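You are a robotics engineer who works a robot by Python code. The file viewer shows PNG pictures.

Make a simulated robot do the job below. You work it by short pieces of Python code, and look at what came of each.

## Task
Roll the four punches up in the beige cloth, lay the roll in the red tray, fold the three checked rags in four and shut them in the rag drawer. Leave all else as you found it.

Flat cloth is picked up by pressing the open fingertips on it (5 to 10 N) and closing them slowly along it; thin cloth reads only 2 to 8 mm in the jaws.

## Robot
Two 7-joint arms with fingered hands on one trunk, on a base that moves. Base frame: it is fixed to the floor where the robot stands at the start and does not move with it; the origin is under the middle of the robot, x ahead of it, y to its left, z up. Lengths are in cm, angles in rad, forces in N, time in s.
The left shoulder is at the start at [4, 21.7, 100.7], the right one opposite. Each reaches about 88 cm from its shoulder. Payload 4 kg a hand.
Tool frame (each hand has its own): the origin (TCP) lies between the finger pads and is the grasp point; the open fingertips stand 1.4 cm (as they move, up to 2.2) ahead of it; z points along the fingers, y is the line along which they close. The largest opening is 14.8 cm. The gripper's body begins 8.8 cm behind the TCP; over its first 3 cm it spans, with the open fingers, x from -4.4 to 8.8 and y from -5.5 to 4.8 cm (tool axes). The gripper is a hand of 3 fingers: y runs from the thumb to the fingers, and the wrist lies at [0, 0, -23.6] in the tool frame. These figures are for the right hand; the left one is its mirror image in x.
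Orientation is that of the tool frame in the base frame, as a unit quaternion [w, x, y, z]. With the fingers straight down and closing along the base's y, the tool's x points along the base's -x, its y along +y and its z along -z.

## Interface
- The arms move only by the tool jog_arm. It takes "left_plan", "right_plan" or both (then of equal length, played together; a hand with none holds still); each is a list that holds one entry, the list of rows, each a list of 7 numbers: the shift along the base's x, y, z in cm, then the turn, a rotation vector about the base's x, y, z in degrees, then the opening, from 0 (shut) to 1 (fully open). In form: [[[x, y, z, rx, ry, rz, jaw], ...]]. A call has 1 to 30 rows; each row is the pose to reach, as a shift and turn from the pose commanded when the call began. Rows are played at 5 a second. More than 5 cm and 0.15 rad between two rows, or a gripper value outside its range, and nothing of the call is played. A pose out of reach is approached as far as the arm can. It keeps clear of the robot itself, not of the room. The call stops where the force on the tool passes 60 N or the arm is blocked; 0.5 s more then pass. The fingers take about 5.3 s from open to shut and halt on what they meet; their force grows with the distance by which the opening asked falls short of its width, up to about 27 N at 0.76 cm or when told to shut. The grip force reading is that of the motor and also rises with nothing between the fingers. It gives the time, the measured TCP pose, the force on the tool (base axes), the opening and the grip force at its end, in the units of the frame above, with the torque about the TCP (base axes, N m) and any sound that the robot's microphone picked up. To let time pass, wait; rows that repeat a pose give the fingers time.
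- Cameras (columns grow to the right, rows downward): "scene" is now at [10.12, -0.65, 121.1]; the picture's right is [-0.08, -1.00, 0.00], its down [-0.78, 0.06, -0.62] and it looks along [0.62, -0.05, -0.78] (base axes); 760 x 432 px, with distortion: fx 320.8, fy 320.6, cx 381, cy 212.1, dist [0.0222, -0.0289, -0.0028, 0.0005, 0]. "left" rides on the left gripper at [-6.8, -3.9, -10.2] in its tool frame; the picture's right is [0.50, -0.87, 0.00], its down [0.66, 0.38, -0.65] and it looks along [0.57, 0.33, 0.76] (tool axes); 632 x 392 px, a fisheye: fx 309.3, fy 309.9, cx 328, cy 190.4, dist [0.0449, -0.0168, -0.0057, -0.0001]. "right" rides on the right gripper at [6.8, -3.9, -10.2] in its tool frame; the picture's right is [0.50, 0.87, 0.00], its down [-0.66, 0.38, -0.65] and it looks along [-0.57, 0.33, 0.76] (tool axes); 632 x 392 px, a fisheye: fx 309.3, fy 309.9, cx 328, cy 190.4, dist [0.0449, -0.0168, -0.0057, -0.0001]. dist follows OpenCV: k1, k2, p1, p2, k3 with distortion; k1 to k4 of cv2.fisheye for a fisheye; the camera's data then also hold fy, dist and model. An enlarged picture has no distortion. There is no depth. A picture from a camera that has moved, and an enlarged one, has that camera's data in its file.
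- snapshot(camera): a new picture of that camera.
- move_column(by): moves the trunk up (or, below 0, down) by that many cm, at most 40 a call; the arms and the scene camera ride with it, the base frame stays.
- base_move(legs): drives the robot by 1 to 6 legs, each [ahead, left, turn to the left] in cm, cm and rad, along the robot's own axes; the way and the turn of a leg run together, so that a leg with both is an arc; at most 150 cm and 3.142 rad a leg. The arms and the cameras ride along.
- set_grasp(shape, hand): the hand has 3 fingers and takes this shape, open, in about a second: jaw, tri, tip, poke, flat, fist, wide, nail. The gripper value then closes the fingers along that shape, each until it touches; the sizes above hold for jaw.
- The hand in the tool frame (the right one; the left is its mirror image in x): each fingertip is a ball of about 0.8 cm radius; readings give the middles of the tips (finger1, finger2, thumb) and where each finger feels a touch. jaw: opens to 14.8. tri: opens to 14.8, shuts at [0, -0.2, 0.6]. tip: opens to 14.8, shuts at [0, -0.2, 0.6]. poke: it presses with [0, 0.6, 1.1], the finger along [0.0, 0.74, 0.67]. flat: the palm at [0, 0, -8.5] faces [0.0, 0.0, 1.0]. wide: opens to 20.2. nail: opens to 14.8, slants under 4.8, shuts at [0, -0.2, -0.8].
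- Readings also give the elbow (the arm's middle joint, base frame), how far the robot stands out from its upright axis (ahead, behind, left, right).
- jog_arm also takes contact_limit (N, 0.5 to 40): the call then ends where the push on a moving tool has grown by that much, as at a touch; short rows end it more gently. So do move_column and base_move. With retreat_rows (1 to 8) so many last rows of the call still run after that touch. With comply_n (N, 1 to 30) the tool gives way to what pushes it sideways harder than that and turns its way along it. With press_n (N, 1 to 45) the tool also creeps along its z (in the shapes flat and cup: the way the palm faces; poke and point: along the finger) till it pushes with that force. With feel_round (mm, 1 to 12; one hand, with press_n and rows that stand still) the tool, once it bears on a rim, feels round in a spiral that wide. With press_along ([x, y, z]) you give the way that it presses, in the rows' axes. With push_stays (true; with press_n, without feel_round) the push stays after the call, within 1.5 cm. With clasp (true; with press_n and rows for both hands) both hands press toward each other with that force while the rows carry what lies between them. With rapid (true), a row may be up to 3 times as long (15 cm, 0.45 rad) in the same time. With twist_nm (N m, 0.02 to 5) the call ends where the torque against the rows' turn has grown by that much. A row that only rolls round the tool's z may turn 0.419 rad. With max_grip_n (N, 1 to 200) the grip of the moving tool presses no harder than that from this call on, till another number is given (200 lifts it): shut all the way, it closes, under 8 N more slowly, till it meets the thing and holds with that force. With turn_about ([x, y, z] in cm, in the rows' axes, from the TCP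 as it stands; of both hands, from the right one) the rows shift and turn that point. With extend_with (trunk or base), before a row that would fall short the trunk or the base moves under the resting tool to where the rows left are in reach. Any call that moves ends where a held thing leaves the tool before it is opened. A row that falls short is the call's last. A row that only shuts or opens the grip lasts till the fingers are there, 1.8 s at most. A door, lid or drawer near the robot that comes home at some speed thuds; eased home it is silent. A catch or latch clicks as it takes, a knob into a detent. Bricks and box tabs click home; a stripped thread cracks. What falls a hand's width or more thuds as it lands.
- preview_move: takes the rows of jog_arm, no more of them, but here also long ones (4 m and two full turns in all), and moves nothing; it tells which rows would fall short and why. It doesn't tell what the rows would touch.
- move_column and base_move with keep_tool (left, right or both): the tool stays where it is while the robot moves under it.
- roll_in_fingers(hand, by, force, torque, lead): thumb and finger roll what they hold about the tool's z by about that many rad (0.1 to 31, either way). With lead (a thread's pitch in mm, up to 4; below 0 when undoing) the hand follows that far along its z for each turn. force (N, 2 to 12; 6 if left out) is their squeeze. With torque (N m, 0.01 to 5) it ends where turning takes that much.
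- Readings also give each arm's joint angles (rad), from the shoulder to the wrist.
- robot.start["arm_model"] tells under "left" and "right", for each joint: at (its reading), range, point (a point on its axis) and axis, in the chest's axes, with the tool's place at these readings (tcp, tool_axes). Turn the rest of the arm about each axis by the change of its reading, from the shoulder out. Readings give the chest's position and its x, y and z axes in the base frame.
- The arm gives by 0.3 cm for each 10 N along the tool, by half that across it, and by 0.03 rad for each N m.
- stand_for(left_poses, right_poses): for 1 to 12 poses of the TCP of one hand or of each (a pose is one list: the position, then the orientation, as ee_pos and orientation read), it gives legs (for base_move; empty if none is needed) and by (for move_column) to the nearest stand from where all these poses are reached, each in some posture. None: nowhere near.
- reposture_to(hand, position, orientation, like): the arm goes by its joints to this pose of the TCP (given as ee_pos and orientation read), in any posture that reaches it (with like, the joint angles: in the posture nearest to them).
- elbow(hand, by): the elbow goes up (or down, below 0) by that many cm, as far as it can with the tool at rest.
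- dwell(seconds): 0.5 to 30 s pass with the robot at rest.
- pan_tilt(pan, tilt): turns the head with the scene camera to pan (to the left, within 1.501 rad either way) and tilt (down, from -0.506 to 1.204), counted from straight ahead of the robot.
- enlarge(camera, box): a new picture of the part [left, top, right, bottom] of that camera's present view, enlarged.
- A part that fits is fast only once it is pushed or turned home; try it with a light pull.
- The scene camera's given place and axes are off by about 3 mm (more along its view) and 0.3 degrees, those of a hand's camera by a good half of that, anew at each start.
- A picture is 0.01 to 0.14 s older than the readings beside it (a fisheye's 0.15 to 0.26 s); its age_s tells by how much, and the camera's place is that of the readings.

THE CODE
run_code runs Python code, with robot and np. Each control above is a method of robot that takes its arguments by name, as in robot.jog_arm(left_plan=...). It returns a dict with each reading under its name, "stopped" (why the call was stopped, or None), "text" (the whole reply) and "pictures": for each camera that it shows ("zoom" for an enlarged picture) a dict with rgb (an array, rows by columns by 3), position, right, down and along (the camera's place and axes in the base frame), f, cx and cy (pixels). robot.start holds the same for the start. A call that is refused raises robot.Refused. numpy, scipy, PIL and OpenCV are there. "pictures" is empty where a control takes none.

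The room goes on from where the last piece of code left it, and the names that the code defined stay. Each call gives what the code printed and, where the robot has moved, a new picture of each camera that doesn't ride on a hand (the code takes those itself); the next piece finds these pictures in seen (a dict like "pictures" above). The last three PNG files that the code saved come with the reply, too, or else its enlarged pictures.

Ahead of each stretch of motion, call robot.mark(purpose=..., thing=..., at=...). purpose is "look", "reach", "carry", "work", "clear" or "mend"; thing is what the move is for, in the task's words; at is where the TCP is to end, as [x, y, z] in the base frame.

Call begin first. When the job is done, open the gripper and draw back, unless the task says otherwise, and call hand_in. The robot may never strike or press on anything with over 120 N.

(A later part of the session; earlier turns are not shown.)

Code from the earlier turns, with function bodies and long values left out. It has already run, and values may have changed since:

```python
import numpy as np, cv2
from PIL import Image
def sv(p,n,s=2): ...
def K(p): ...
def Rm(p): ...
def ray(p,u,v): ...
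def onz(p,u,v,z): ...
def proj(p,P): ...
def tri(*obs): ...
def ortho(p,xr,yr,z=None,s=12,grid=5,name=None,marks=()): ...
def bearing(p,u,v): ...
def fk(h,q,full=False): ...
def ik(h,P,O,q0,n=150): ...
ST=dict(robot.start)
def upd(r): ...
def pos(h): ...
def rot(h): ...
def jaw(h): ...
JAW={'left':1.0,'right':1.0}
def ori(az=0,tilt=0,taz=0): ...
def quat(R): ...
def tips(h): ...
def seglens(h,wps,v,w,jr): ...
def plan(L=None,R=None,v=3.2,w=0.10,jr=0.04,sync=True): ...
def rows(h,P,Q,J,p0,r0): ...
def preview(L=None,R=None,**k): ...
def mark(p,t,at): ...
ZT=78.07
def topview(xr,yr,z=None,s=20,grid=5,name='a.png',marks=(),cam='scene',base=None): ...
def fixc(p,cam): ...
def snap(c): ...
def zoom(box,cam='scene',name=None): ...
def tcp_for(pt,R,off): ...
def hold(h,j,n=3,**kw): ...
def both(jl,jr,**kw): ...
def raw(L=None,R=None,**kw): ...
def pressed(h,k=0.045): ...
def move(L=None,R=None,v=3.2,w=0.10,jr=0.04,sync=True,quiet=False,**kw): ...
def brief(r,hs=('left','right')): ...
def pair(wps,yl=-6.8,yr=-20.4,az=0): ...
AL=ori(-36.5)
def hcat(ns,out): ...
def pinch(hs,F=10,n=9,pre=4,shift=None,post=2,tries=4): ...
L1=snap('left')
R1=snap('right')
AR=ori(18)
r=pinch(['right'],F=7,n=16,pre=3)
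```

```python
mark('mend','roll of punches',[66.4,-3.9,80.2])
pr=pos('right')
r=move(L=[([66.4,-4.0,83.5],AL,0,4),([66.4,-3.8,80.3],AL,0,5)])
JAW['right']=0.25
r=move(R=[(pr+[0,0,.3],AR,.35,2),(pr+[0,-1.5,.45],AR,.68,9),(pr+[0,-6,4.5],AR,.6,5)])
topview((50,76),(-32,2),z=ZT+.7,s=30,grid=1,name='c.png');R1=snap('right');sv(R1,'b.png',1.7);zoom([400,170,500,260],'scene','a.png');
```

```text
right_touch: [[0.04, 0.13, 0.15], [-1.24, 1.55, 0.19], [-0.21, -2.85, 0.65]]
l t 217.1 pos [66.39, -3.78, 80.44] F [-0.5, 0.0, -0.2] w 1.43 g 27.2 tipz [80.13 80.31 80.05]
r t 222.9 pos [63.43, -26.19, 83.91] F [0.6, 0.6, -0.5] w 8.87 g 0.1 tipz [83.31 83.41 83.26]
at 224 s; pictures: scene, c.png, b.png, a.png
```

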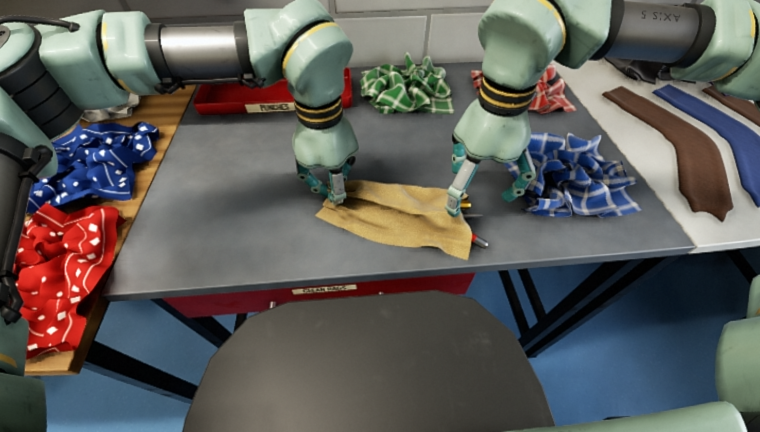

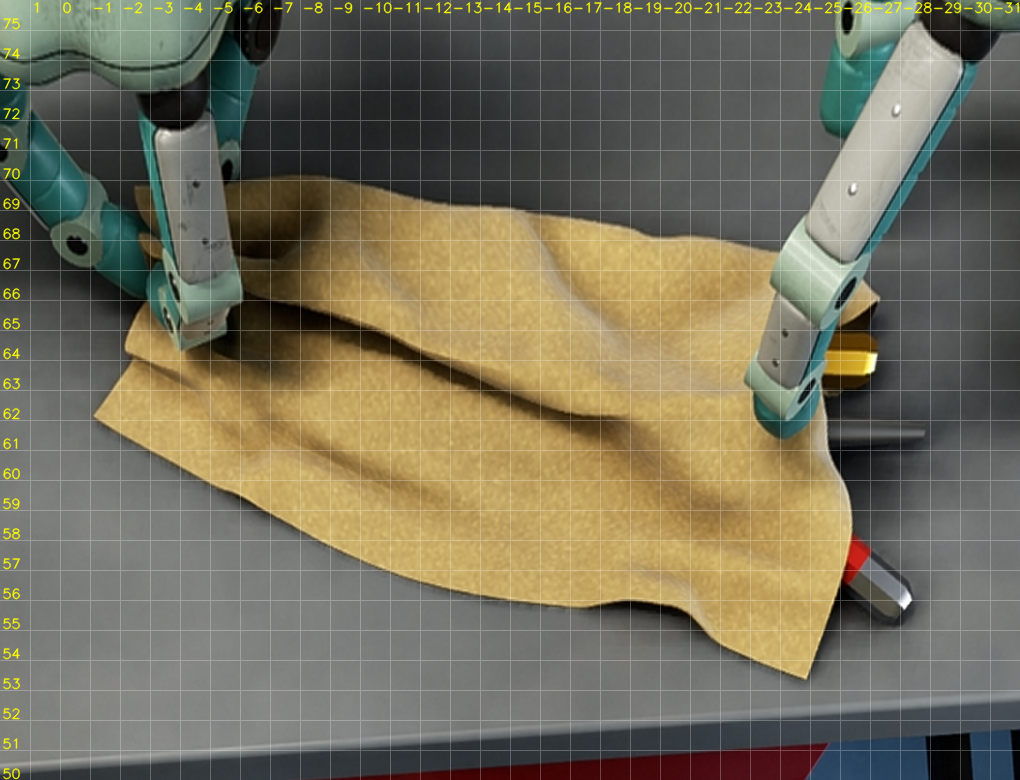

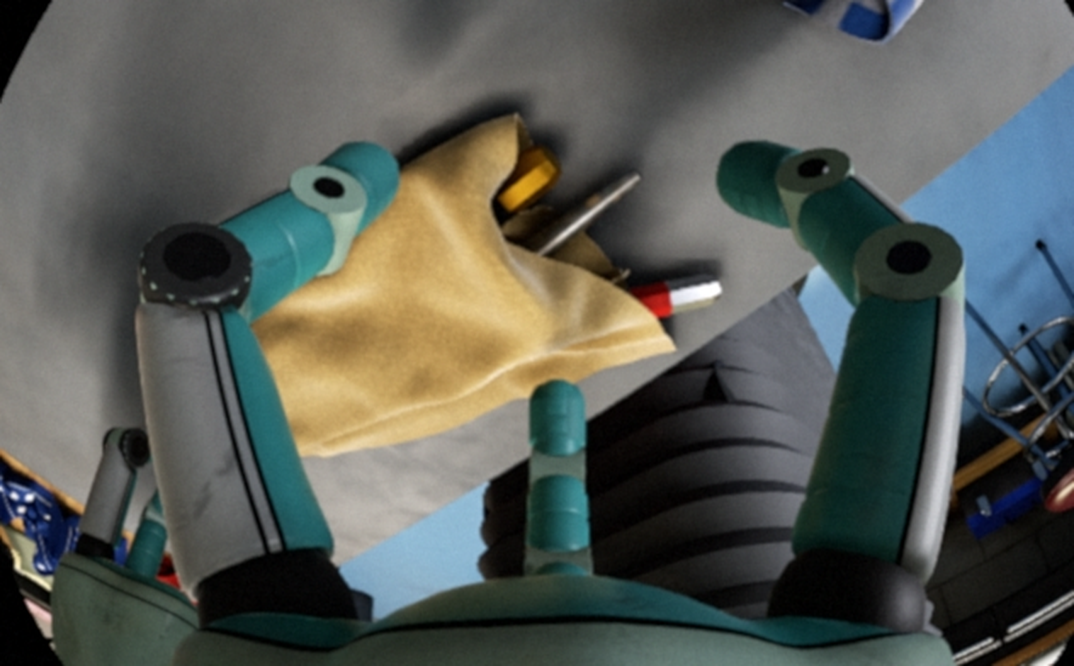

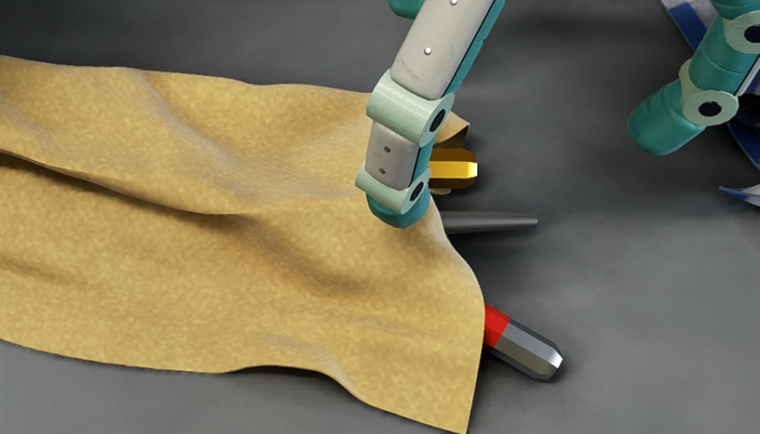

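```python
mark('mend','beige cloth (unroll)',[61,-7,83])
JAW['left']=0.09
r=move(L=[([66.4,-3.2,80.2],AL,.2,2),([66.4,-1.8,80.1],AL,.55,9),([64,-3,84],ori(-25),.45,4),([61,-7,84.5],ori(-15),.3,4)],R=[([63.4,-26.2,84],AR,.45,2),([62,-25,84.5],ori(10),.3,9),([59.5,-22,84.5],ori(0),.28,4),([57.5,-20.5,84.5],ori(-8),.28,4)])
L1=snap('left');R1=snap('right')
ortho(L1,(50,74),(-18,4),z=ZT+.15,s=30,grid=1,name='t1.png',marks=tips('left'));ortho(R1,(50,74),(-32,-10),z=ZT+.15,s=30,grid=1,name='t2.png',marks=tips('right'));hcat(['t1.png','t2.png'],'a.png')
sv(L1,'b.png',1.5);topview((50,76),(-32,2),z=ZT+.15,s=30,grid=1,name='c.png');
```

```text
l t 228.6 pos [61.01, -6.98, 84.55] F [-0.4, 0.4, -0.2] w 4.07 g 0.0 tipz [84.08 84.08 84.04]
r t 228.6 pos [57.51, -20.47, 84.51] F [0.8, 0.0, -0.4] w 4.31 g 0.1 tipz [83.91 83.87 84.05]
at 229 s; pictures: scene, a.png, b.png, c.png
```

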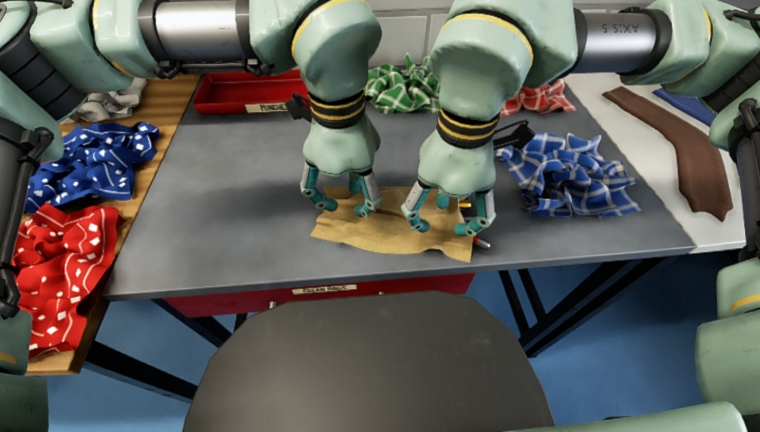

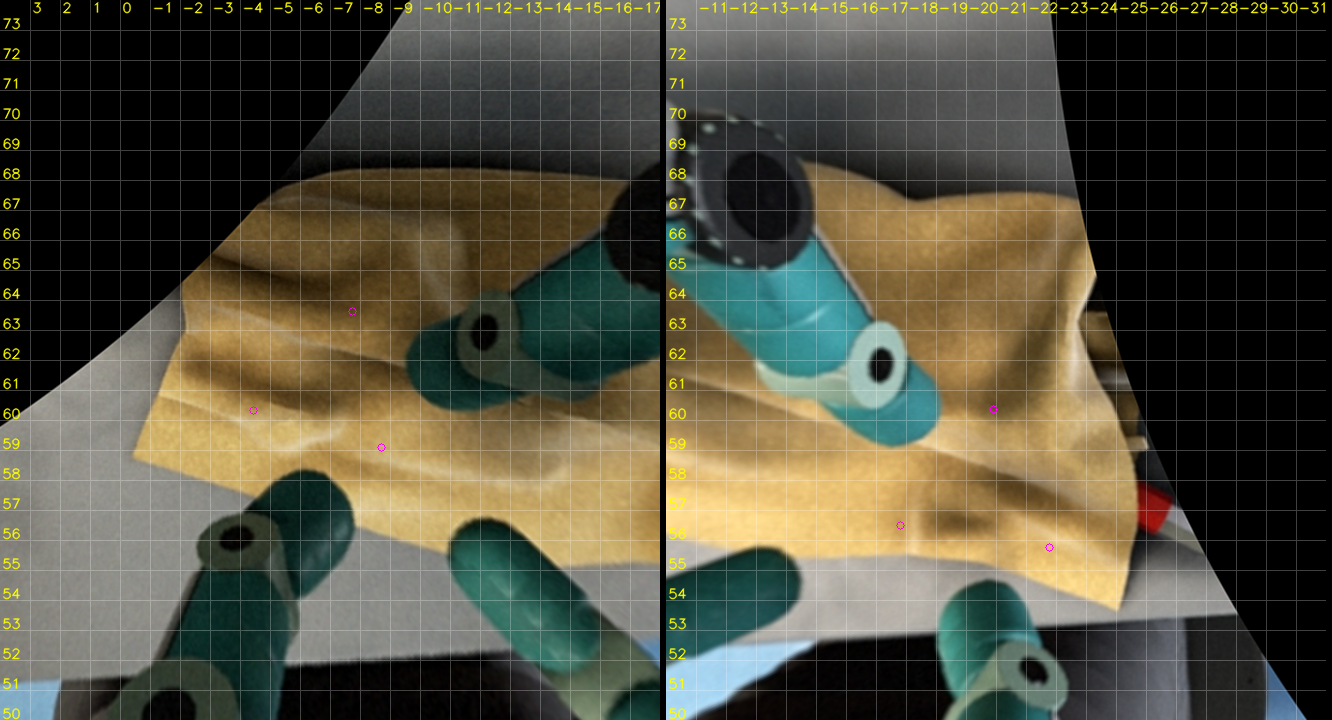

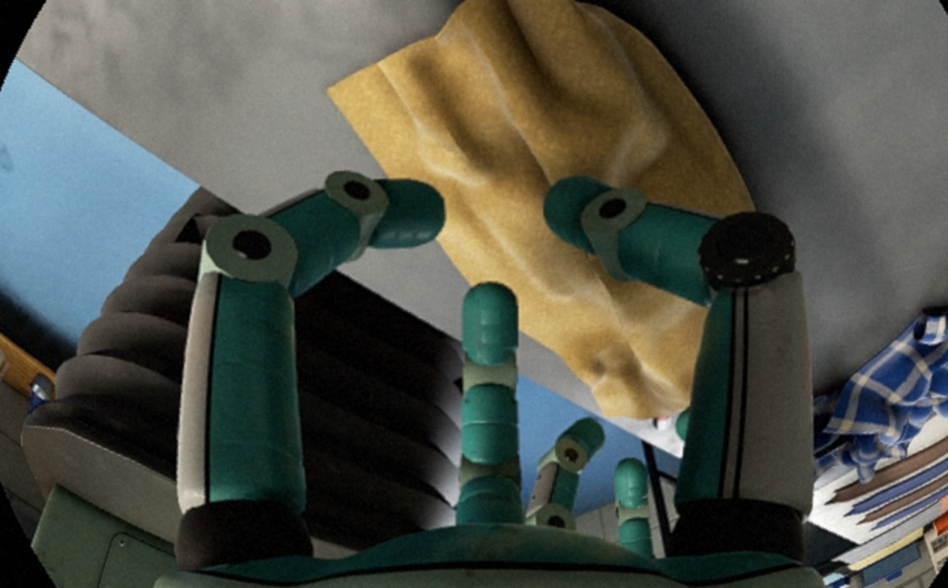

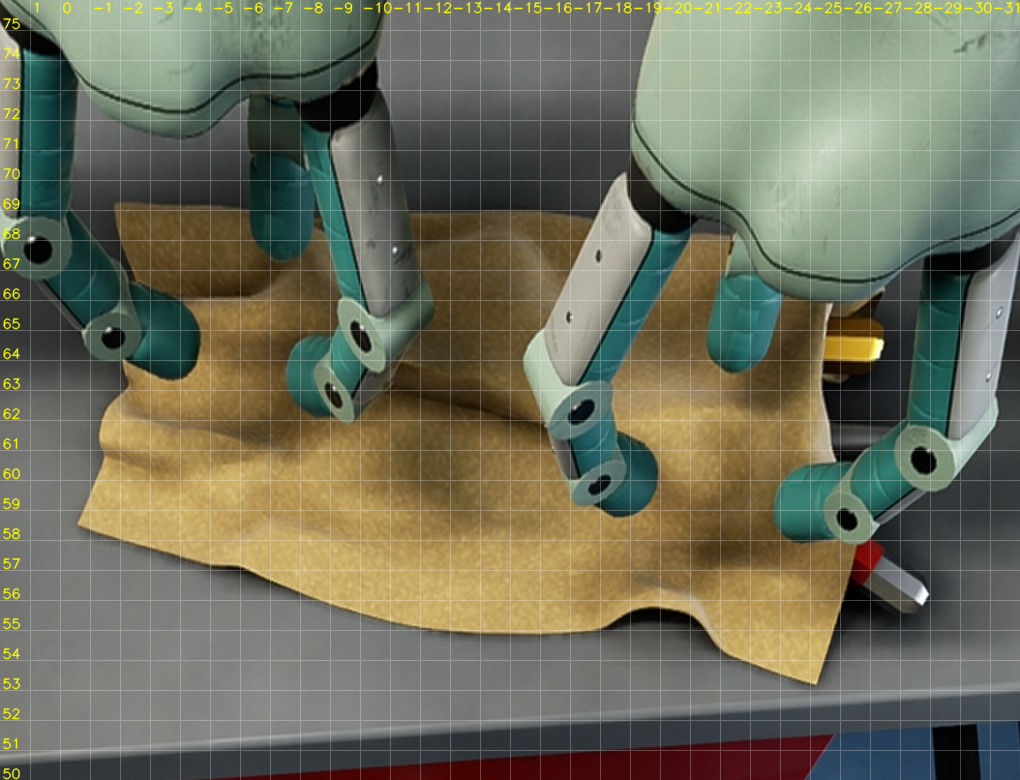

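```python
AL=ori(43);AR=ori(-68)
mark('mend','beige cloth (unroll)',[57.9,-6.2,79.6])
r=move(L=[([57.9,-6.0,81.5],AL,.28),([57.9,-6.0,79.6],AL,.28,4)],R=[([56.3,-19.8,81.5],AR,.28),([56.3,-19.8,79.6],AR,.28,4)])
r=pinch(['left','right'],n=9)
sv(snap('left'),'a.png',1.5);sv(snap('right'),'b.png',1.5);zoom([280,150,490,285],'scene','c.png');
```

```text
l t 232.7 pos [57.89, -6.02, 79.62] F [-0.3, 0.5, 1.1] w 4.14 g 0.1 tipz [79.02 79.1  79.  ]
r t 232.7 pos [56.31, -19.8, 79.63] F [0.3, 0.2, 0.3] w 4.2 g 0.0 tipz [79.03 78.98 79.04]
right_touch: [[0.42, 0.39, 1.07], -, -]
l t 238.5 pos [57.92, -6.06, 79.15] F [-0.1, 0.1, 9.6] w 1.5 g 26.7 tipz [78.97 79.16 79.01]
r t 238.5 pos [56.31, -19.82, 79.11] F [1.4, -0.3, 10.7] w 1.43 g 27.2 tipz [78.92 78.82 78.92]
left [[-0.69, 0.39, 0.18], [0.59, 0.17, -0.01], [-0.05, -0.83, 0.14]]
right [[0.69, 0.41, 0.19], [-0.54, 0.1, 0.29], [0.02, -0.63, 0.19]]
at 239 s; pictures: scene, a.png, b.png, c.png
```

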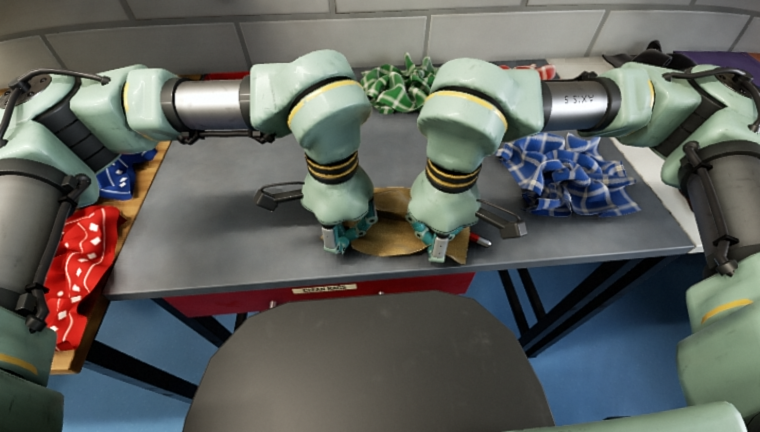

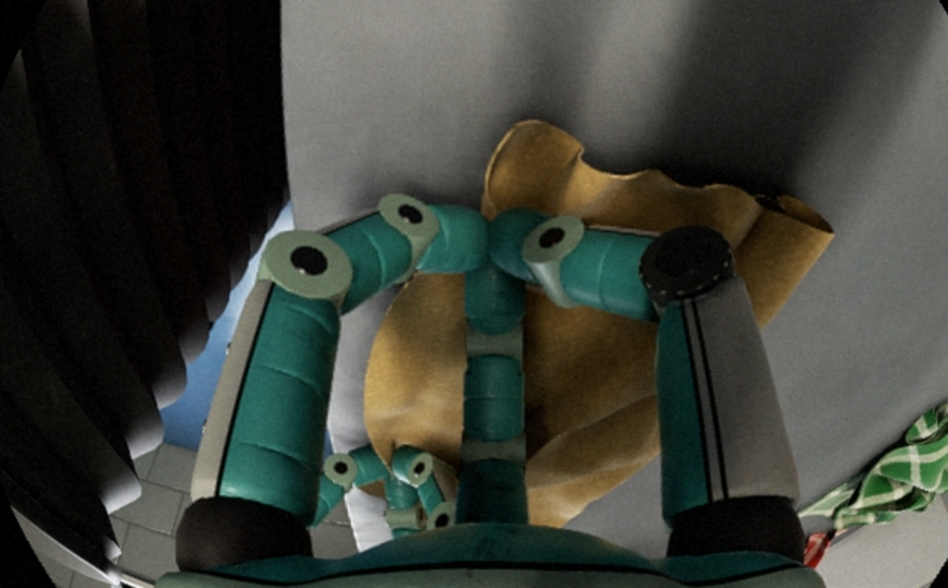

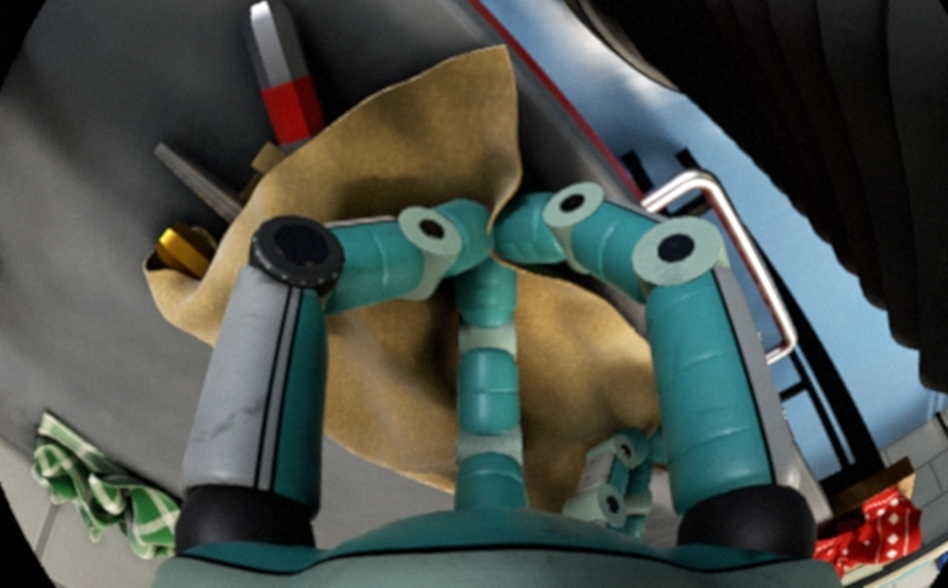

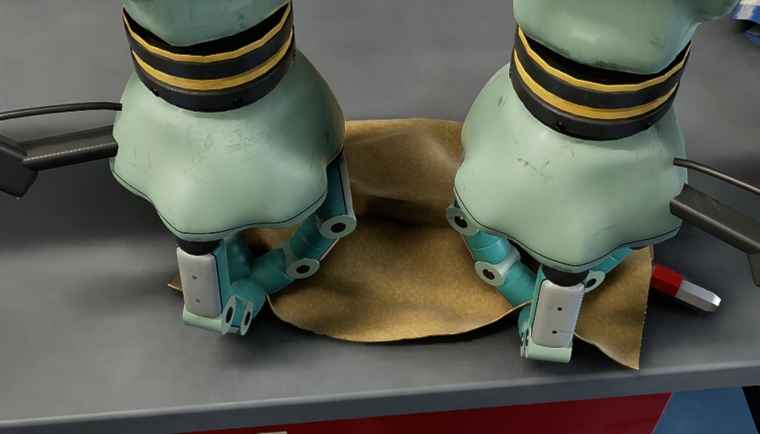

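```python
mark('mend','beige cloth (unroll)',[76,-6.5,87])
r=move(L=[([58.5,-6.1,82],AL,0,3),([62.5,-6.2,87.3],ori(47),0,3),([69,-6.4,89.3],ori(51),0,3),([76,-6.5,87],ori(55),0,3)],R=[([57,-19.8,82],AR,0,3),([61.3,-20,87.3],ori(-66),0,3),([68.3,-20.2,89.3],ori(-64),0,3),([76,-20.4,87],ori(-62),0,3)])
topview((50,80),(-32,2),z=ZT+.7,s=28,grid=1,name='c.png');zoom([280,120,500,270],'scene','b.png');
```

```text
l t 241.5 pos [75.96, -6.45, 87.03] F [-0.4, 0.2, -0.3] w 1.25 g 27.1 tipz [86.81 86.95 86.89]
r t 241.5 pos [75.95, -20.4, 87.1] F [0.2, 1.0, 0.3] w 1.43 g 27.1 tipz [86.92 86.81 86.91]
at 242 s; pictures: scene, c.png, b.png
```

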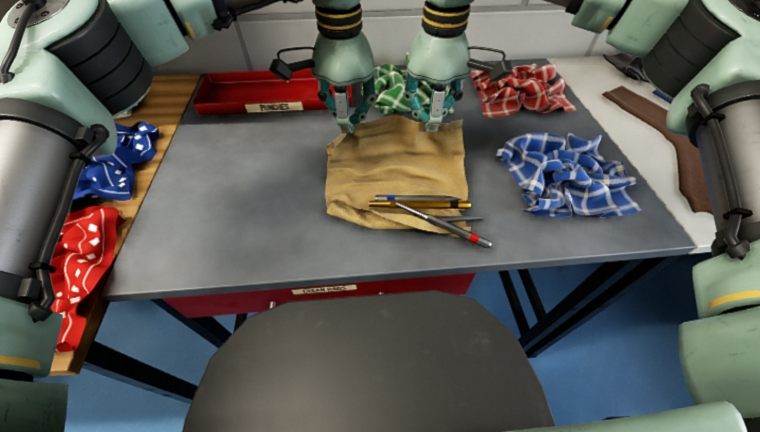

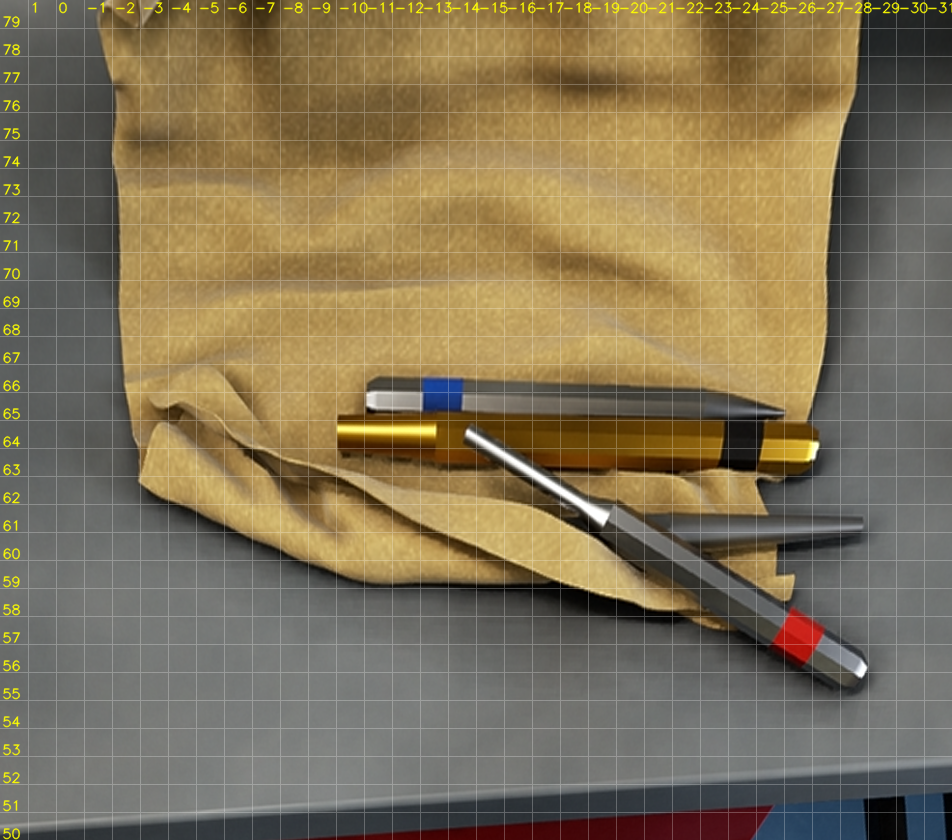

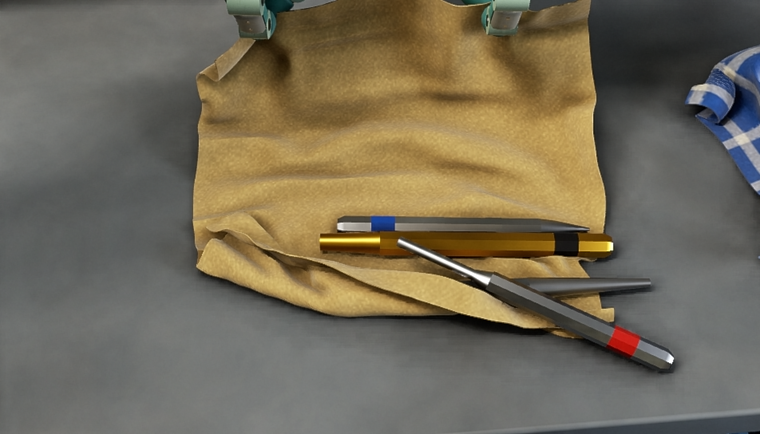

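```python
mark('mend','beige cloth (unroll)',[84,-6.5,80])
AL=ori(60,6);AR=ori(-60,6)
r=move(L=[([80.5,-6.5,82.8],ori(58,3),0,3),([82.5,-6.4,80.6],AL,0,3),([84.2,-6.3,80],AL,0,4)],R=[([80.5,-20.5,82.8],ori(-61,3),0,3),([82.5,-20.6,80.6],AR,0,3),([84.2,-20.6,80],AR,0,4)])
JAW['left']=JAW['right']=0.07
r=move(L=[([84.4,-6.0,79.95],ori(60,2),.27,5),([83,-5.5,83.5],ori(55),.27,4)],R=[([84.4,-20.9,79.95],ori(-60,2),.27,5),([83,-21.5,83.5],ori(-55),.27,4)])
topview((50,90),(-32,2),z=ZT+.5,s=24,grid=1,name='c.png');zoom([300,150,500,260],'scene','b.png');
```

```text
l t 245.0 pos [84.23, -6.37, 79.95] F [-0.3, 0.1, -1.0] w 1.14 g 27.0 tipz [79.85 79.94 79.75]
r t 245.0 pos [84.26, -20.56, 79.99] F [-1.7, 0.3, -0.3] w 1.43 g 26.8 tipz [79.72 79.75 79.83]
l t 248.2 pos [83.03, -5.44, 83.49] F [-0.2, 0.3, -0.4] w 3.78 g 0.0 tipz [82.79 82.89 82.87]
r t 248.2 pos [83.07, -21.53, 83.5] F [0.8, 0.2, -0.3] w 3.81 g 0.1 tipz [82.83 82.9  82.89]
at 248 s; pictures: scene, c.png, b.png
```

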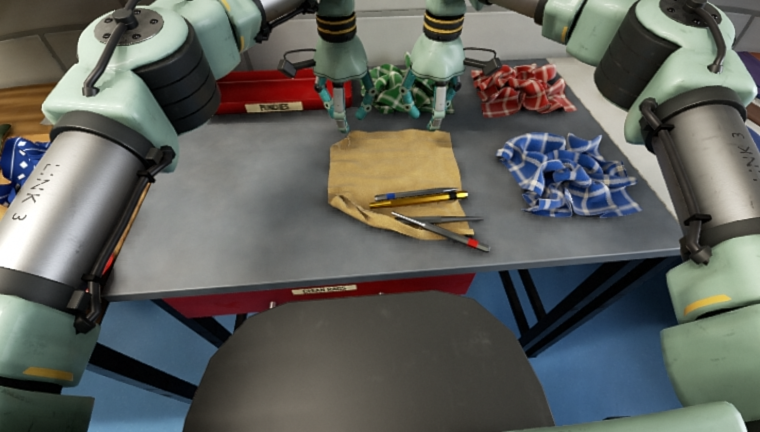

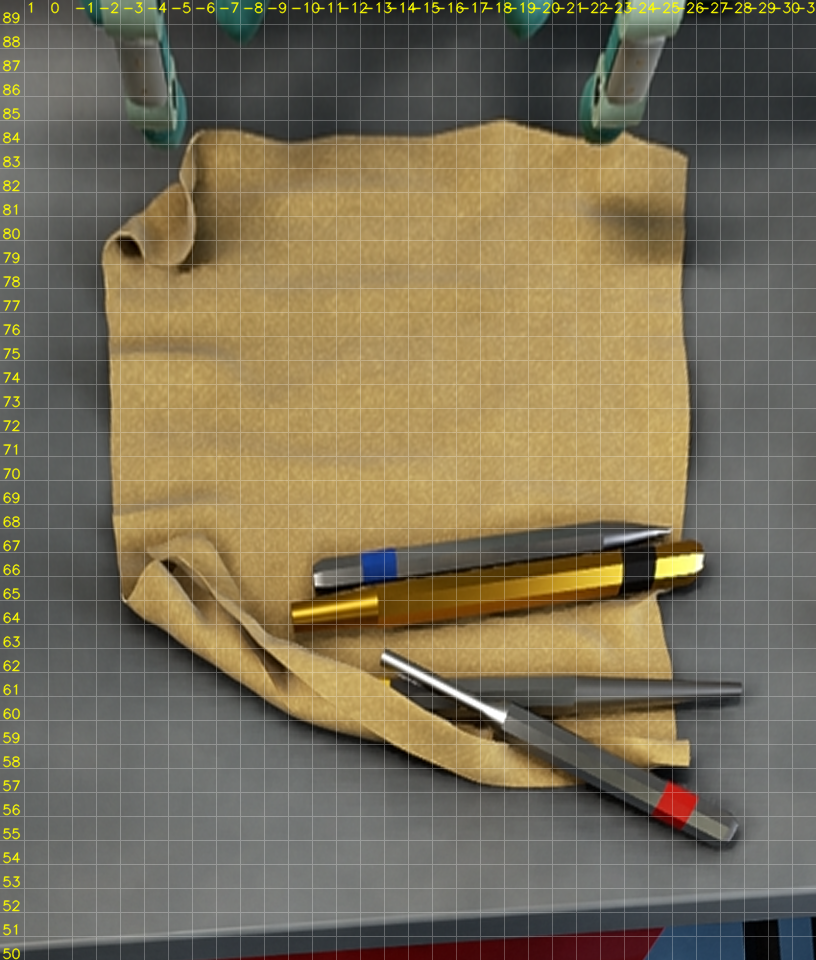

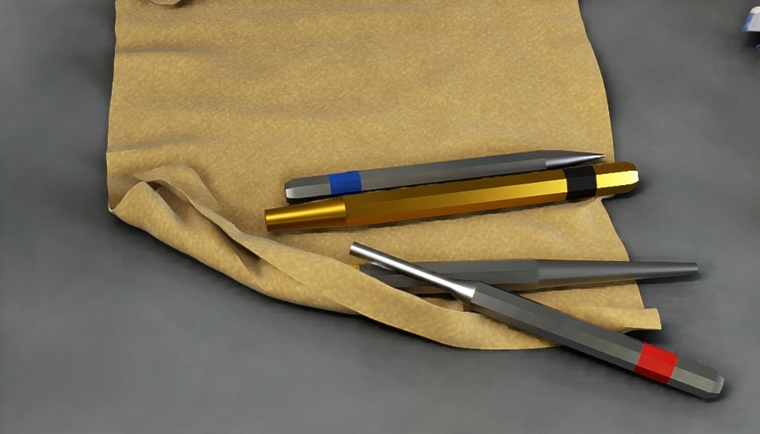

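```python
RR=ori(-27.7);AL=ori(45)
mark('mend','beige cloth (corner), punch (red band)',[57.2,-24.1,82])
r=move(L=[([78.5,-7.5,82],AL,.05,6),([77.3,-7.8,79.85],AL,0,4),([84.3,-1.2,79.85],AL,0,9),([82,1,84],AL,.1,4)],R=[([74,-23,84.5],ori(-48),.26,6),([65,-24,84.5],ori(-38),.26,4),([57.6,-24.1,83],RR,.25,9),([57.1,-24.1,82],RR,.25,4)])
R1=snap('right');ortho(R1,(50,68),(-34,-12),z=ZT+.8,s=36,grid=1,name='a.png',marks=tips('right'));sv(R1,'b.png',1.5);topview((50,90),(-32,2),z=ZT+.5,s=24,grid=1,name='c.png');
```

```text
l t 253.9 pos [81.95, 0.99, 84.05] F [0.0, -0.1, -0.4] w 1.43 g 0.0 tipz [83.41 83.43 83.46]
r t 253.9 pos [57.03, -24.09, 82.01] F [0.2, -0.3, 0.0] w 3.7 g 0.0 tipz [81.34 81.48 81.48]
at 254 s; pictures: scene, a.png, b.png, c.png
```

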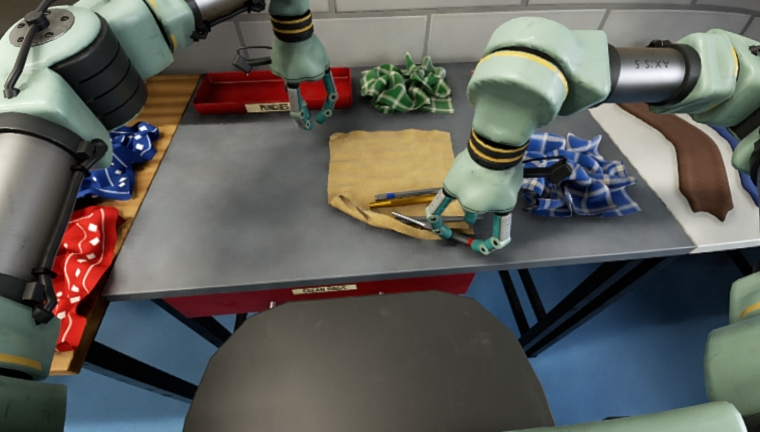

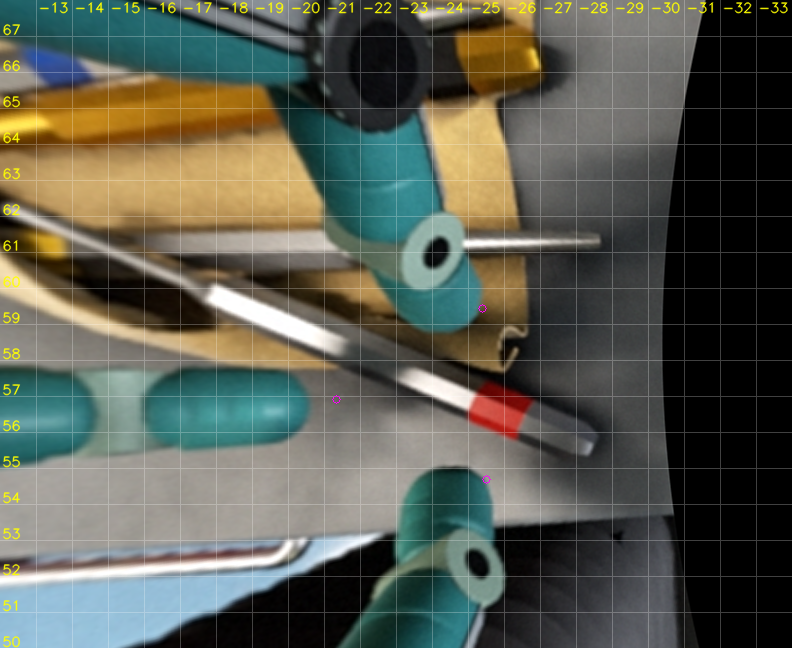

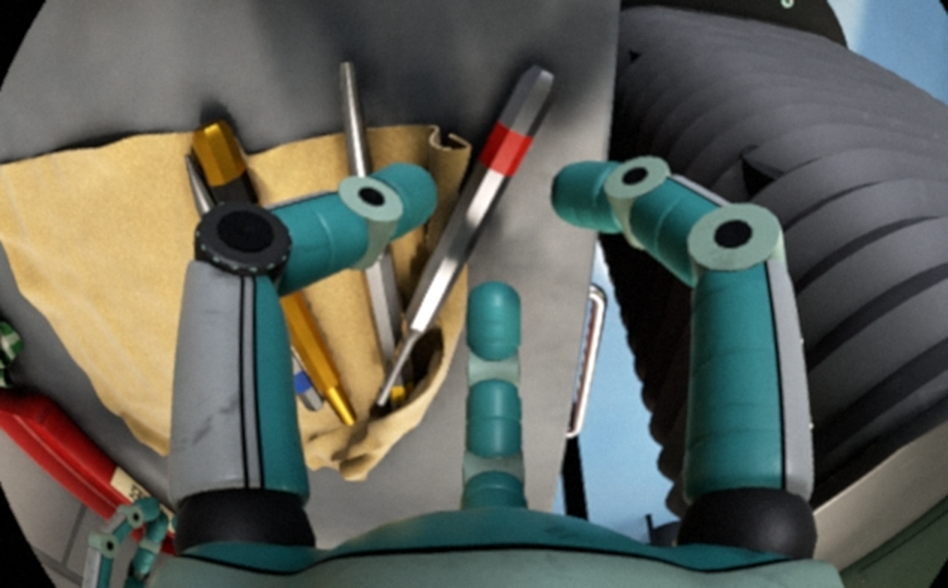

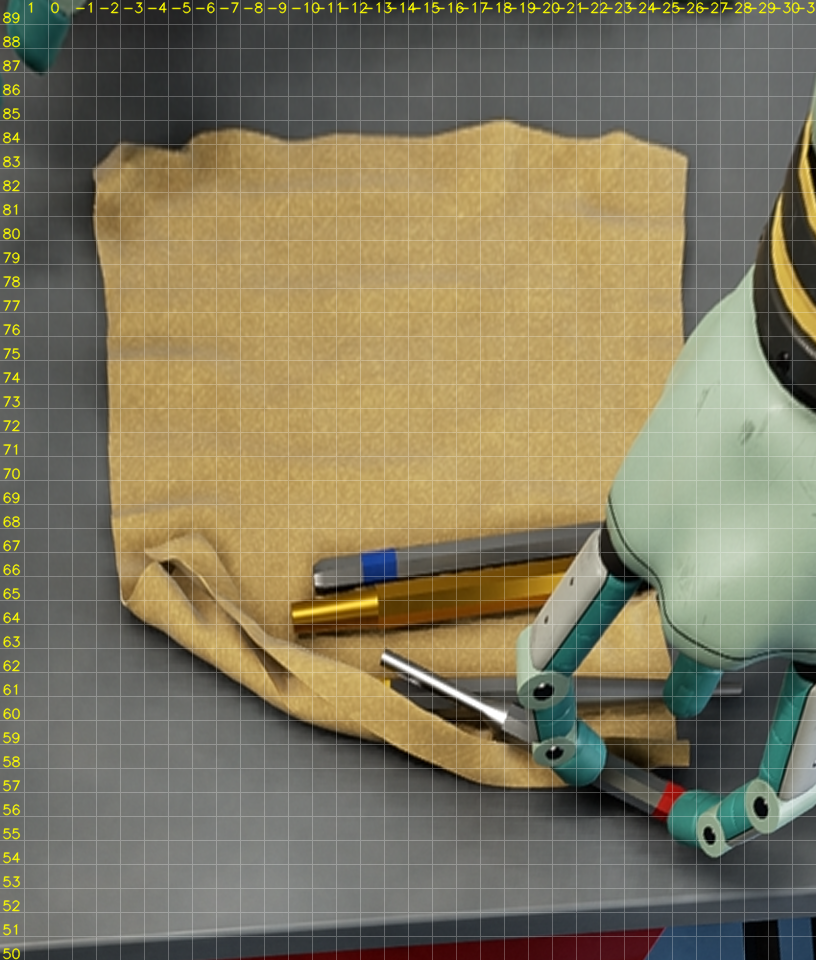

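```python
RR=ori(-24);G=np.array([56.1,-26.2,0])
mark('mend','punch (red band)',G+[0,0,79.5])
r=move(R=[(G+[0,0,80.6],RR,.24,3),(G+[0,0,79.55],RR,.24,3)])
r=both(None,[.24,.24,.24,.18,.12,.06,0,0,0],press_n=5,max_grip_n=14);print(ST['right_fingertips'])
if r['stopped']: r=both(None,[0,0,0],press_n=5,max_grip_n=14);print(ST['right_fingertips'])
zoom([200,50,460,270],'right','b.png');
```

```text
r t 255.5 pos [56.11, -26.22, 79.56] F [0.6, 0.4, 0.0] w 3.48 g 0.0 tipz [78.95 78.98 78.97]
right_touch: [[0.34, 0.29, 0.43], [-0.42, 0.39, 0.34], [-0.01, -1.04, 0.55]]
r t 258.2 pos [56.16, -26.24, 79.44] F [0.8, -0.6, 5.9] w 1.83 g 13.9 tipz [79.28 79.17 78.9 ]
[[0.57, 0.55, 0.16], [-0.57, 0.75, 0.27], [0.04, -1.62, 0.54]]
at 258 s; pictures: scene, b.png
```

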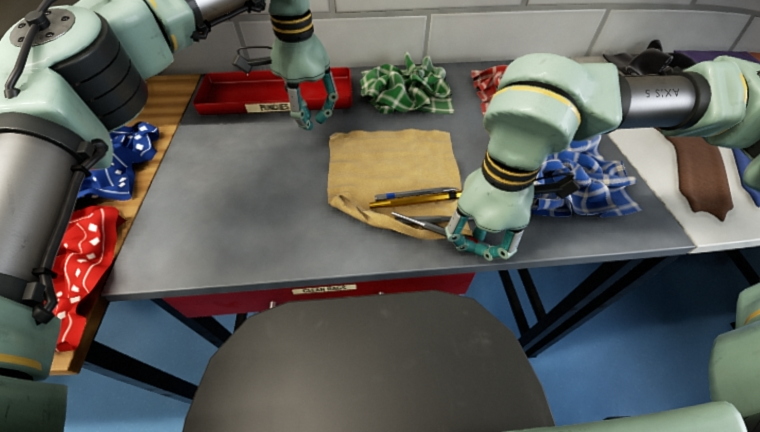

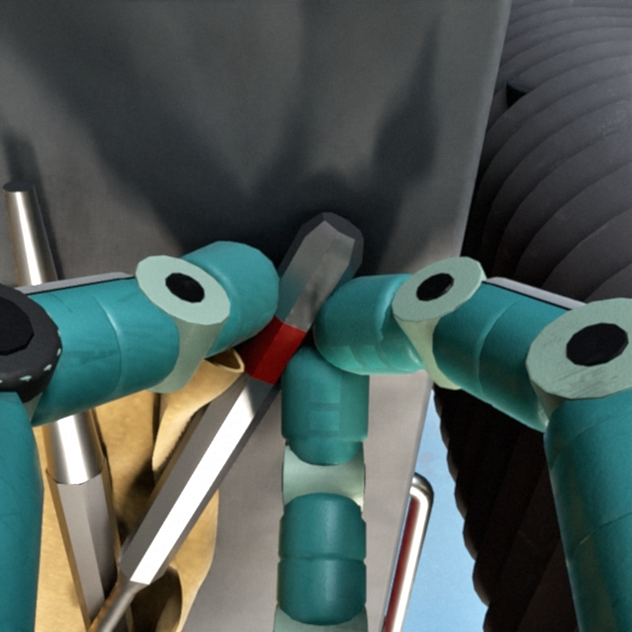

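```python
pressed('right');p=pos('right')
mark('mend','punch (red band)',[74.6,-20.3,79.7])
r=move(R=[(p+[0,0,1.2],RR,0,3),(p+[1,0,3.6],RR,0,3),([68,-22,83.3],ori(-10),0,5),([74.6,-20.3,81.5],ori(0),0,5)])
R1=snap('right');sv(R1,'b.png',1.5);topview((50,90),(-32,2),z=pos('right')[2]-.7,s=24,grid=1,name='c.png');
```

```text
right_touch: [-, -, [0.03, -0.94, 0.56]]
r t 262.0 pos [74.54, -20.31, 81.5] F [0.0, 0.0, -1.3] w 1.61 g 13.9 tipz [81.3  81.23 81.02]
at 262 s; pictures: scene, b.png, c.png
```

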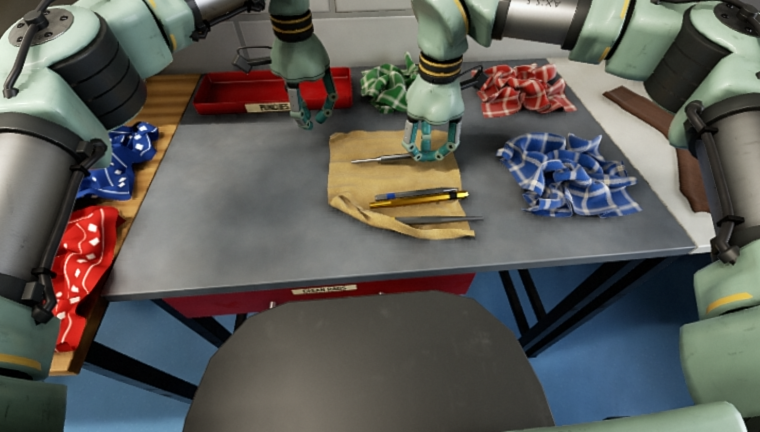

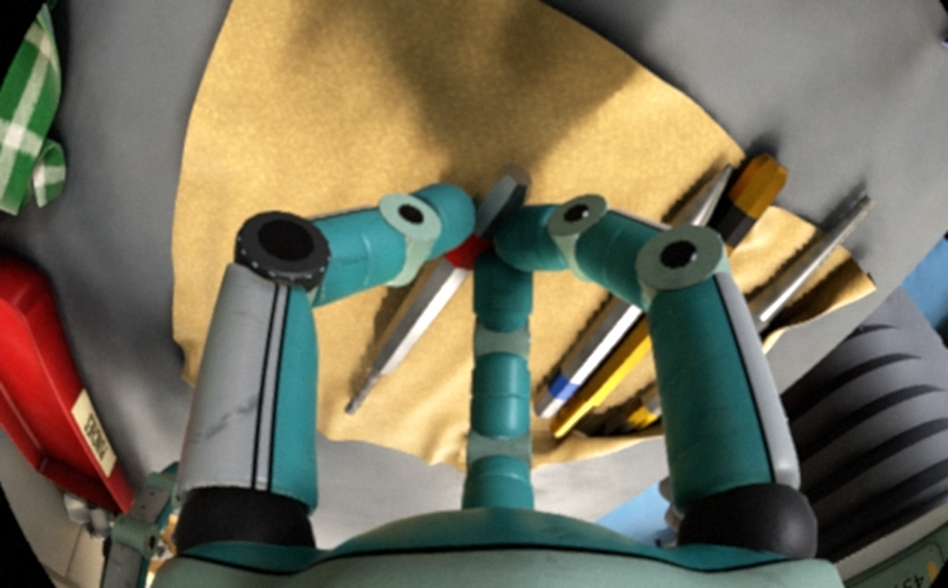

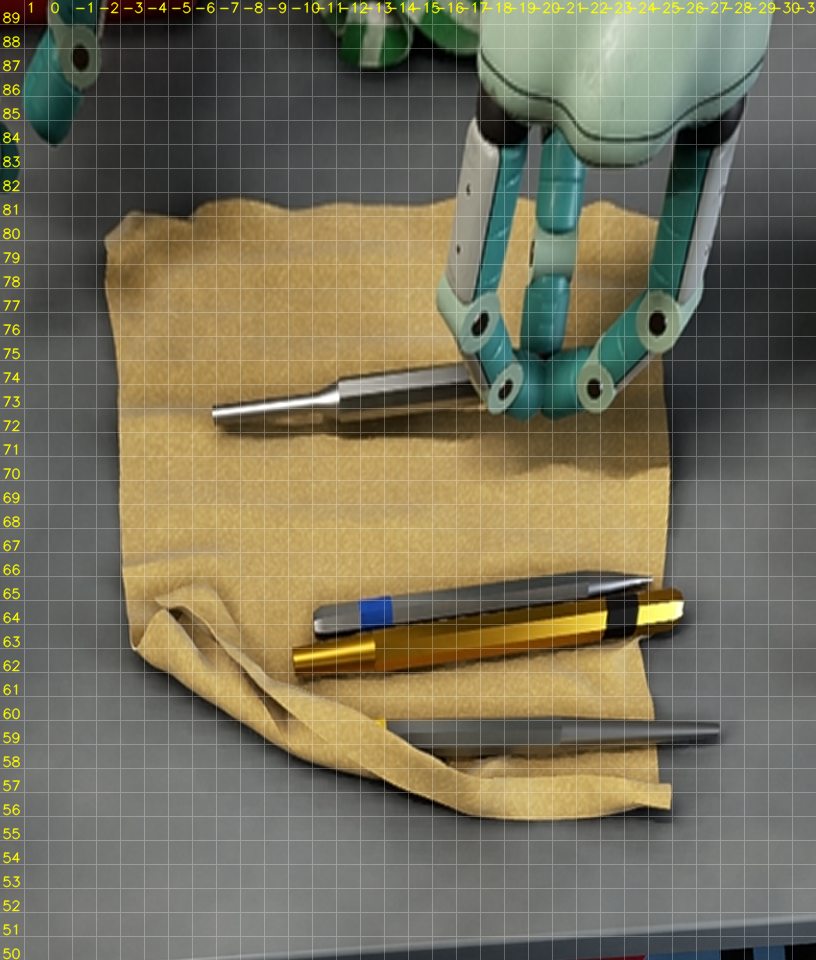

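```python
A=ori(0)
r=move(R=[([74.6,-20.3,80.2],A,0,3),([74.6,-20.3,79.6],A,0,3)],contact_limit=3.5)
p=pos('right');JAW['right']=0.1
mark('mend','punch (yellow band)',[60.8,-19.8,82])
r=move(R=[(p+[0,0,.2],A,.22,3),(p+[-1,0,3.3],A,.25,3),([63,-20,83.5],A,.25,4),([60.8,-19.8,82],A,.25,2)])
R1=snap('right');ortho(R1,(54,78),(-32,-6),z=ZT+.8,s=32,grid=1,name='a.png',marks=tips('right'));sv(R1,'b.png',1.5);topview((50,90),(-32,2),z=ZT+.7,s=24,grid=1,name='c.png');
```

```text
right_touch: [-, -, [-0.02, -0.96, 0.74]]
r t 263.6 pos [74.61, -20.28, 79.69] F [0.3, 0.3, -0.2] w 1.58 g 14.2 tipz [79.35 79.42 79.2 ]
r t 266.5 pos [60.76, -19.82, 81.98] F [0.5, -0.1, 0.5] w 3.78 g 0.0 tipz [81.4  81.4  81.37]
at 267 s; pictures: scene, a.png, b.png, c.png
```

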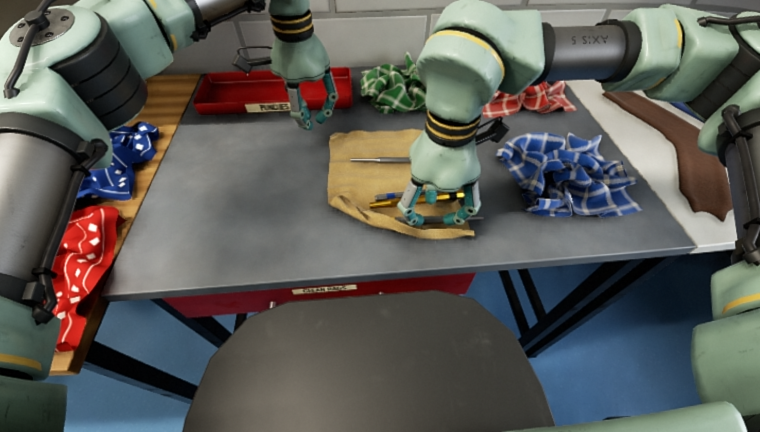

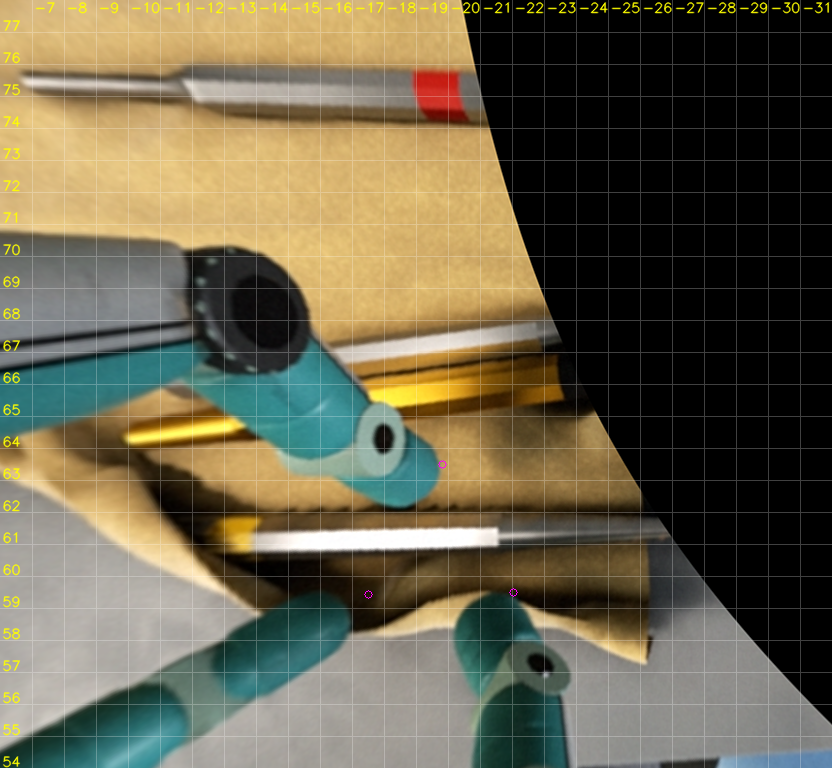

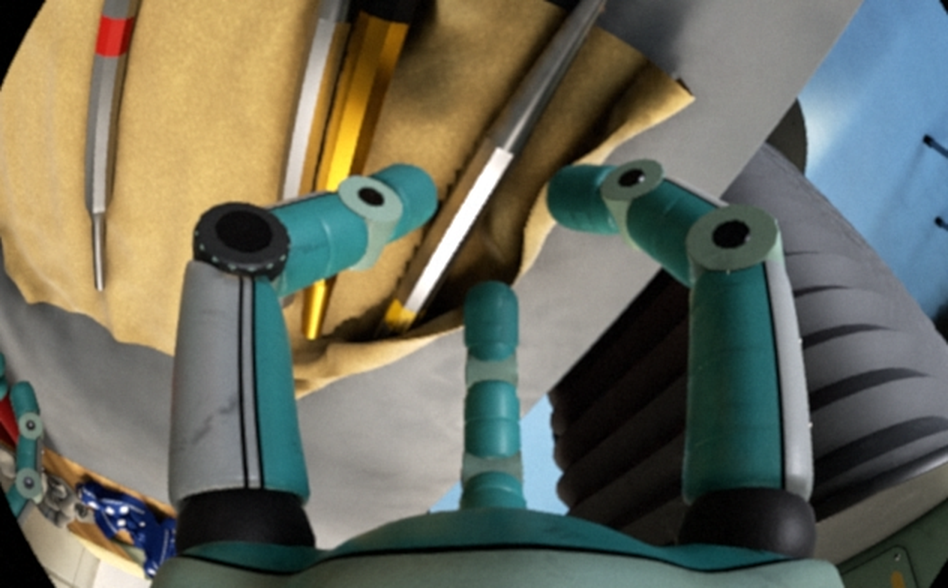

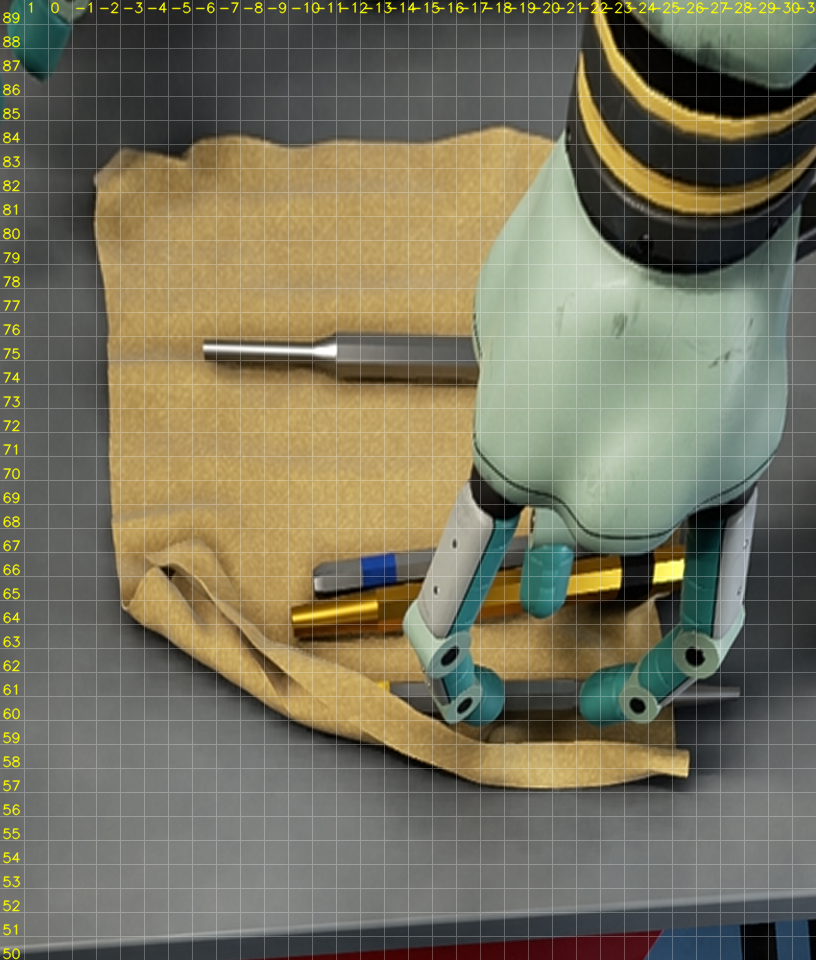

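```python
G=np.array([60.75,-19.2,0])
mark('mend','punch (yellow band)',G+[0,0,79.7])
r=move(R=[(G+[0,0,80.6],A,.22,3),(G+[0,0,79.68],A,.22,3)])
r=both(None,[.12,0,0,0],max_grip_n=15);print(ST['right_fingertips'])
zoom([200,50,460,270],'right','b.png');
```

```text
r t 268.2 pos [60.77, -19.2, 79.69] F [0.9, 0.5, 0.2] w 3.3 g 0.0 tipz [79.1  79.07 79.16]
right_touch: [[0.26, 0.38, 0.74], [-0.27, 0.37, 0.65], [-0.01, -0.99, 0.53]]
r t 269.7 pos [60.78, -19.13, 79.7] F [0.6, 0.3, 0.8] w 1.91 g 15.4 tipz [79.52 79.47 79.26]
[[0.63, 0.65, 0.18], [-0.6, 0.81, 0.23], [-0.05, -1.57, 0.44]]
at 270 s; pictures: scene, b.png
```

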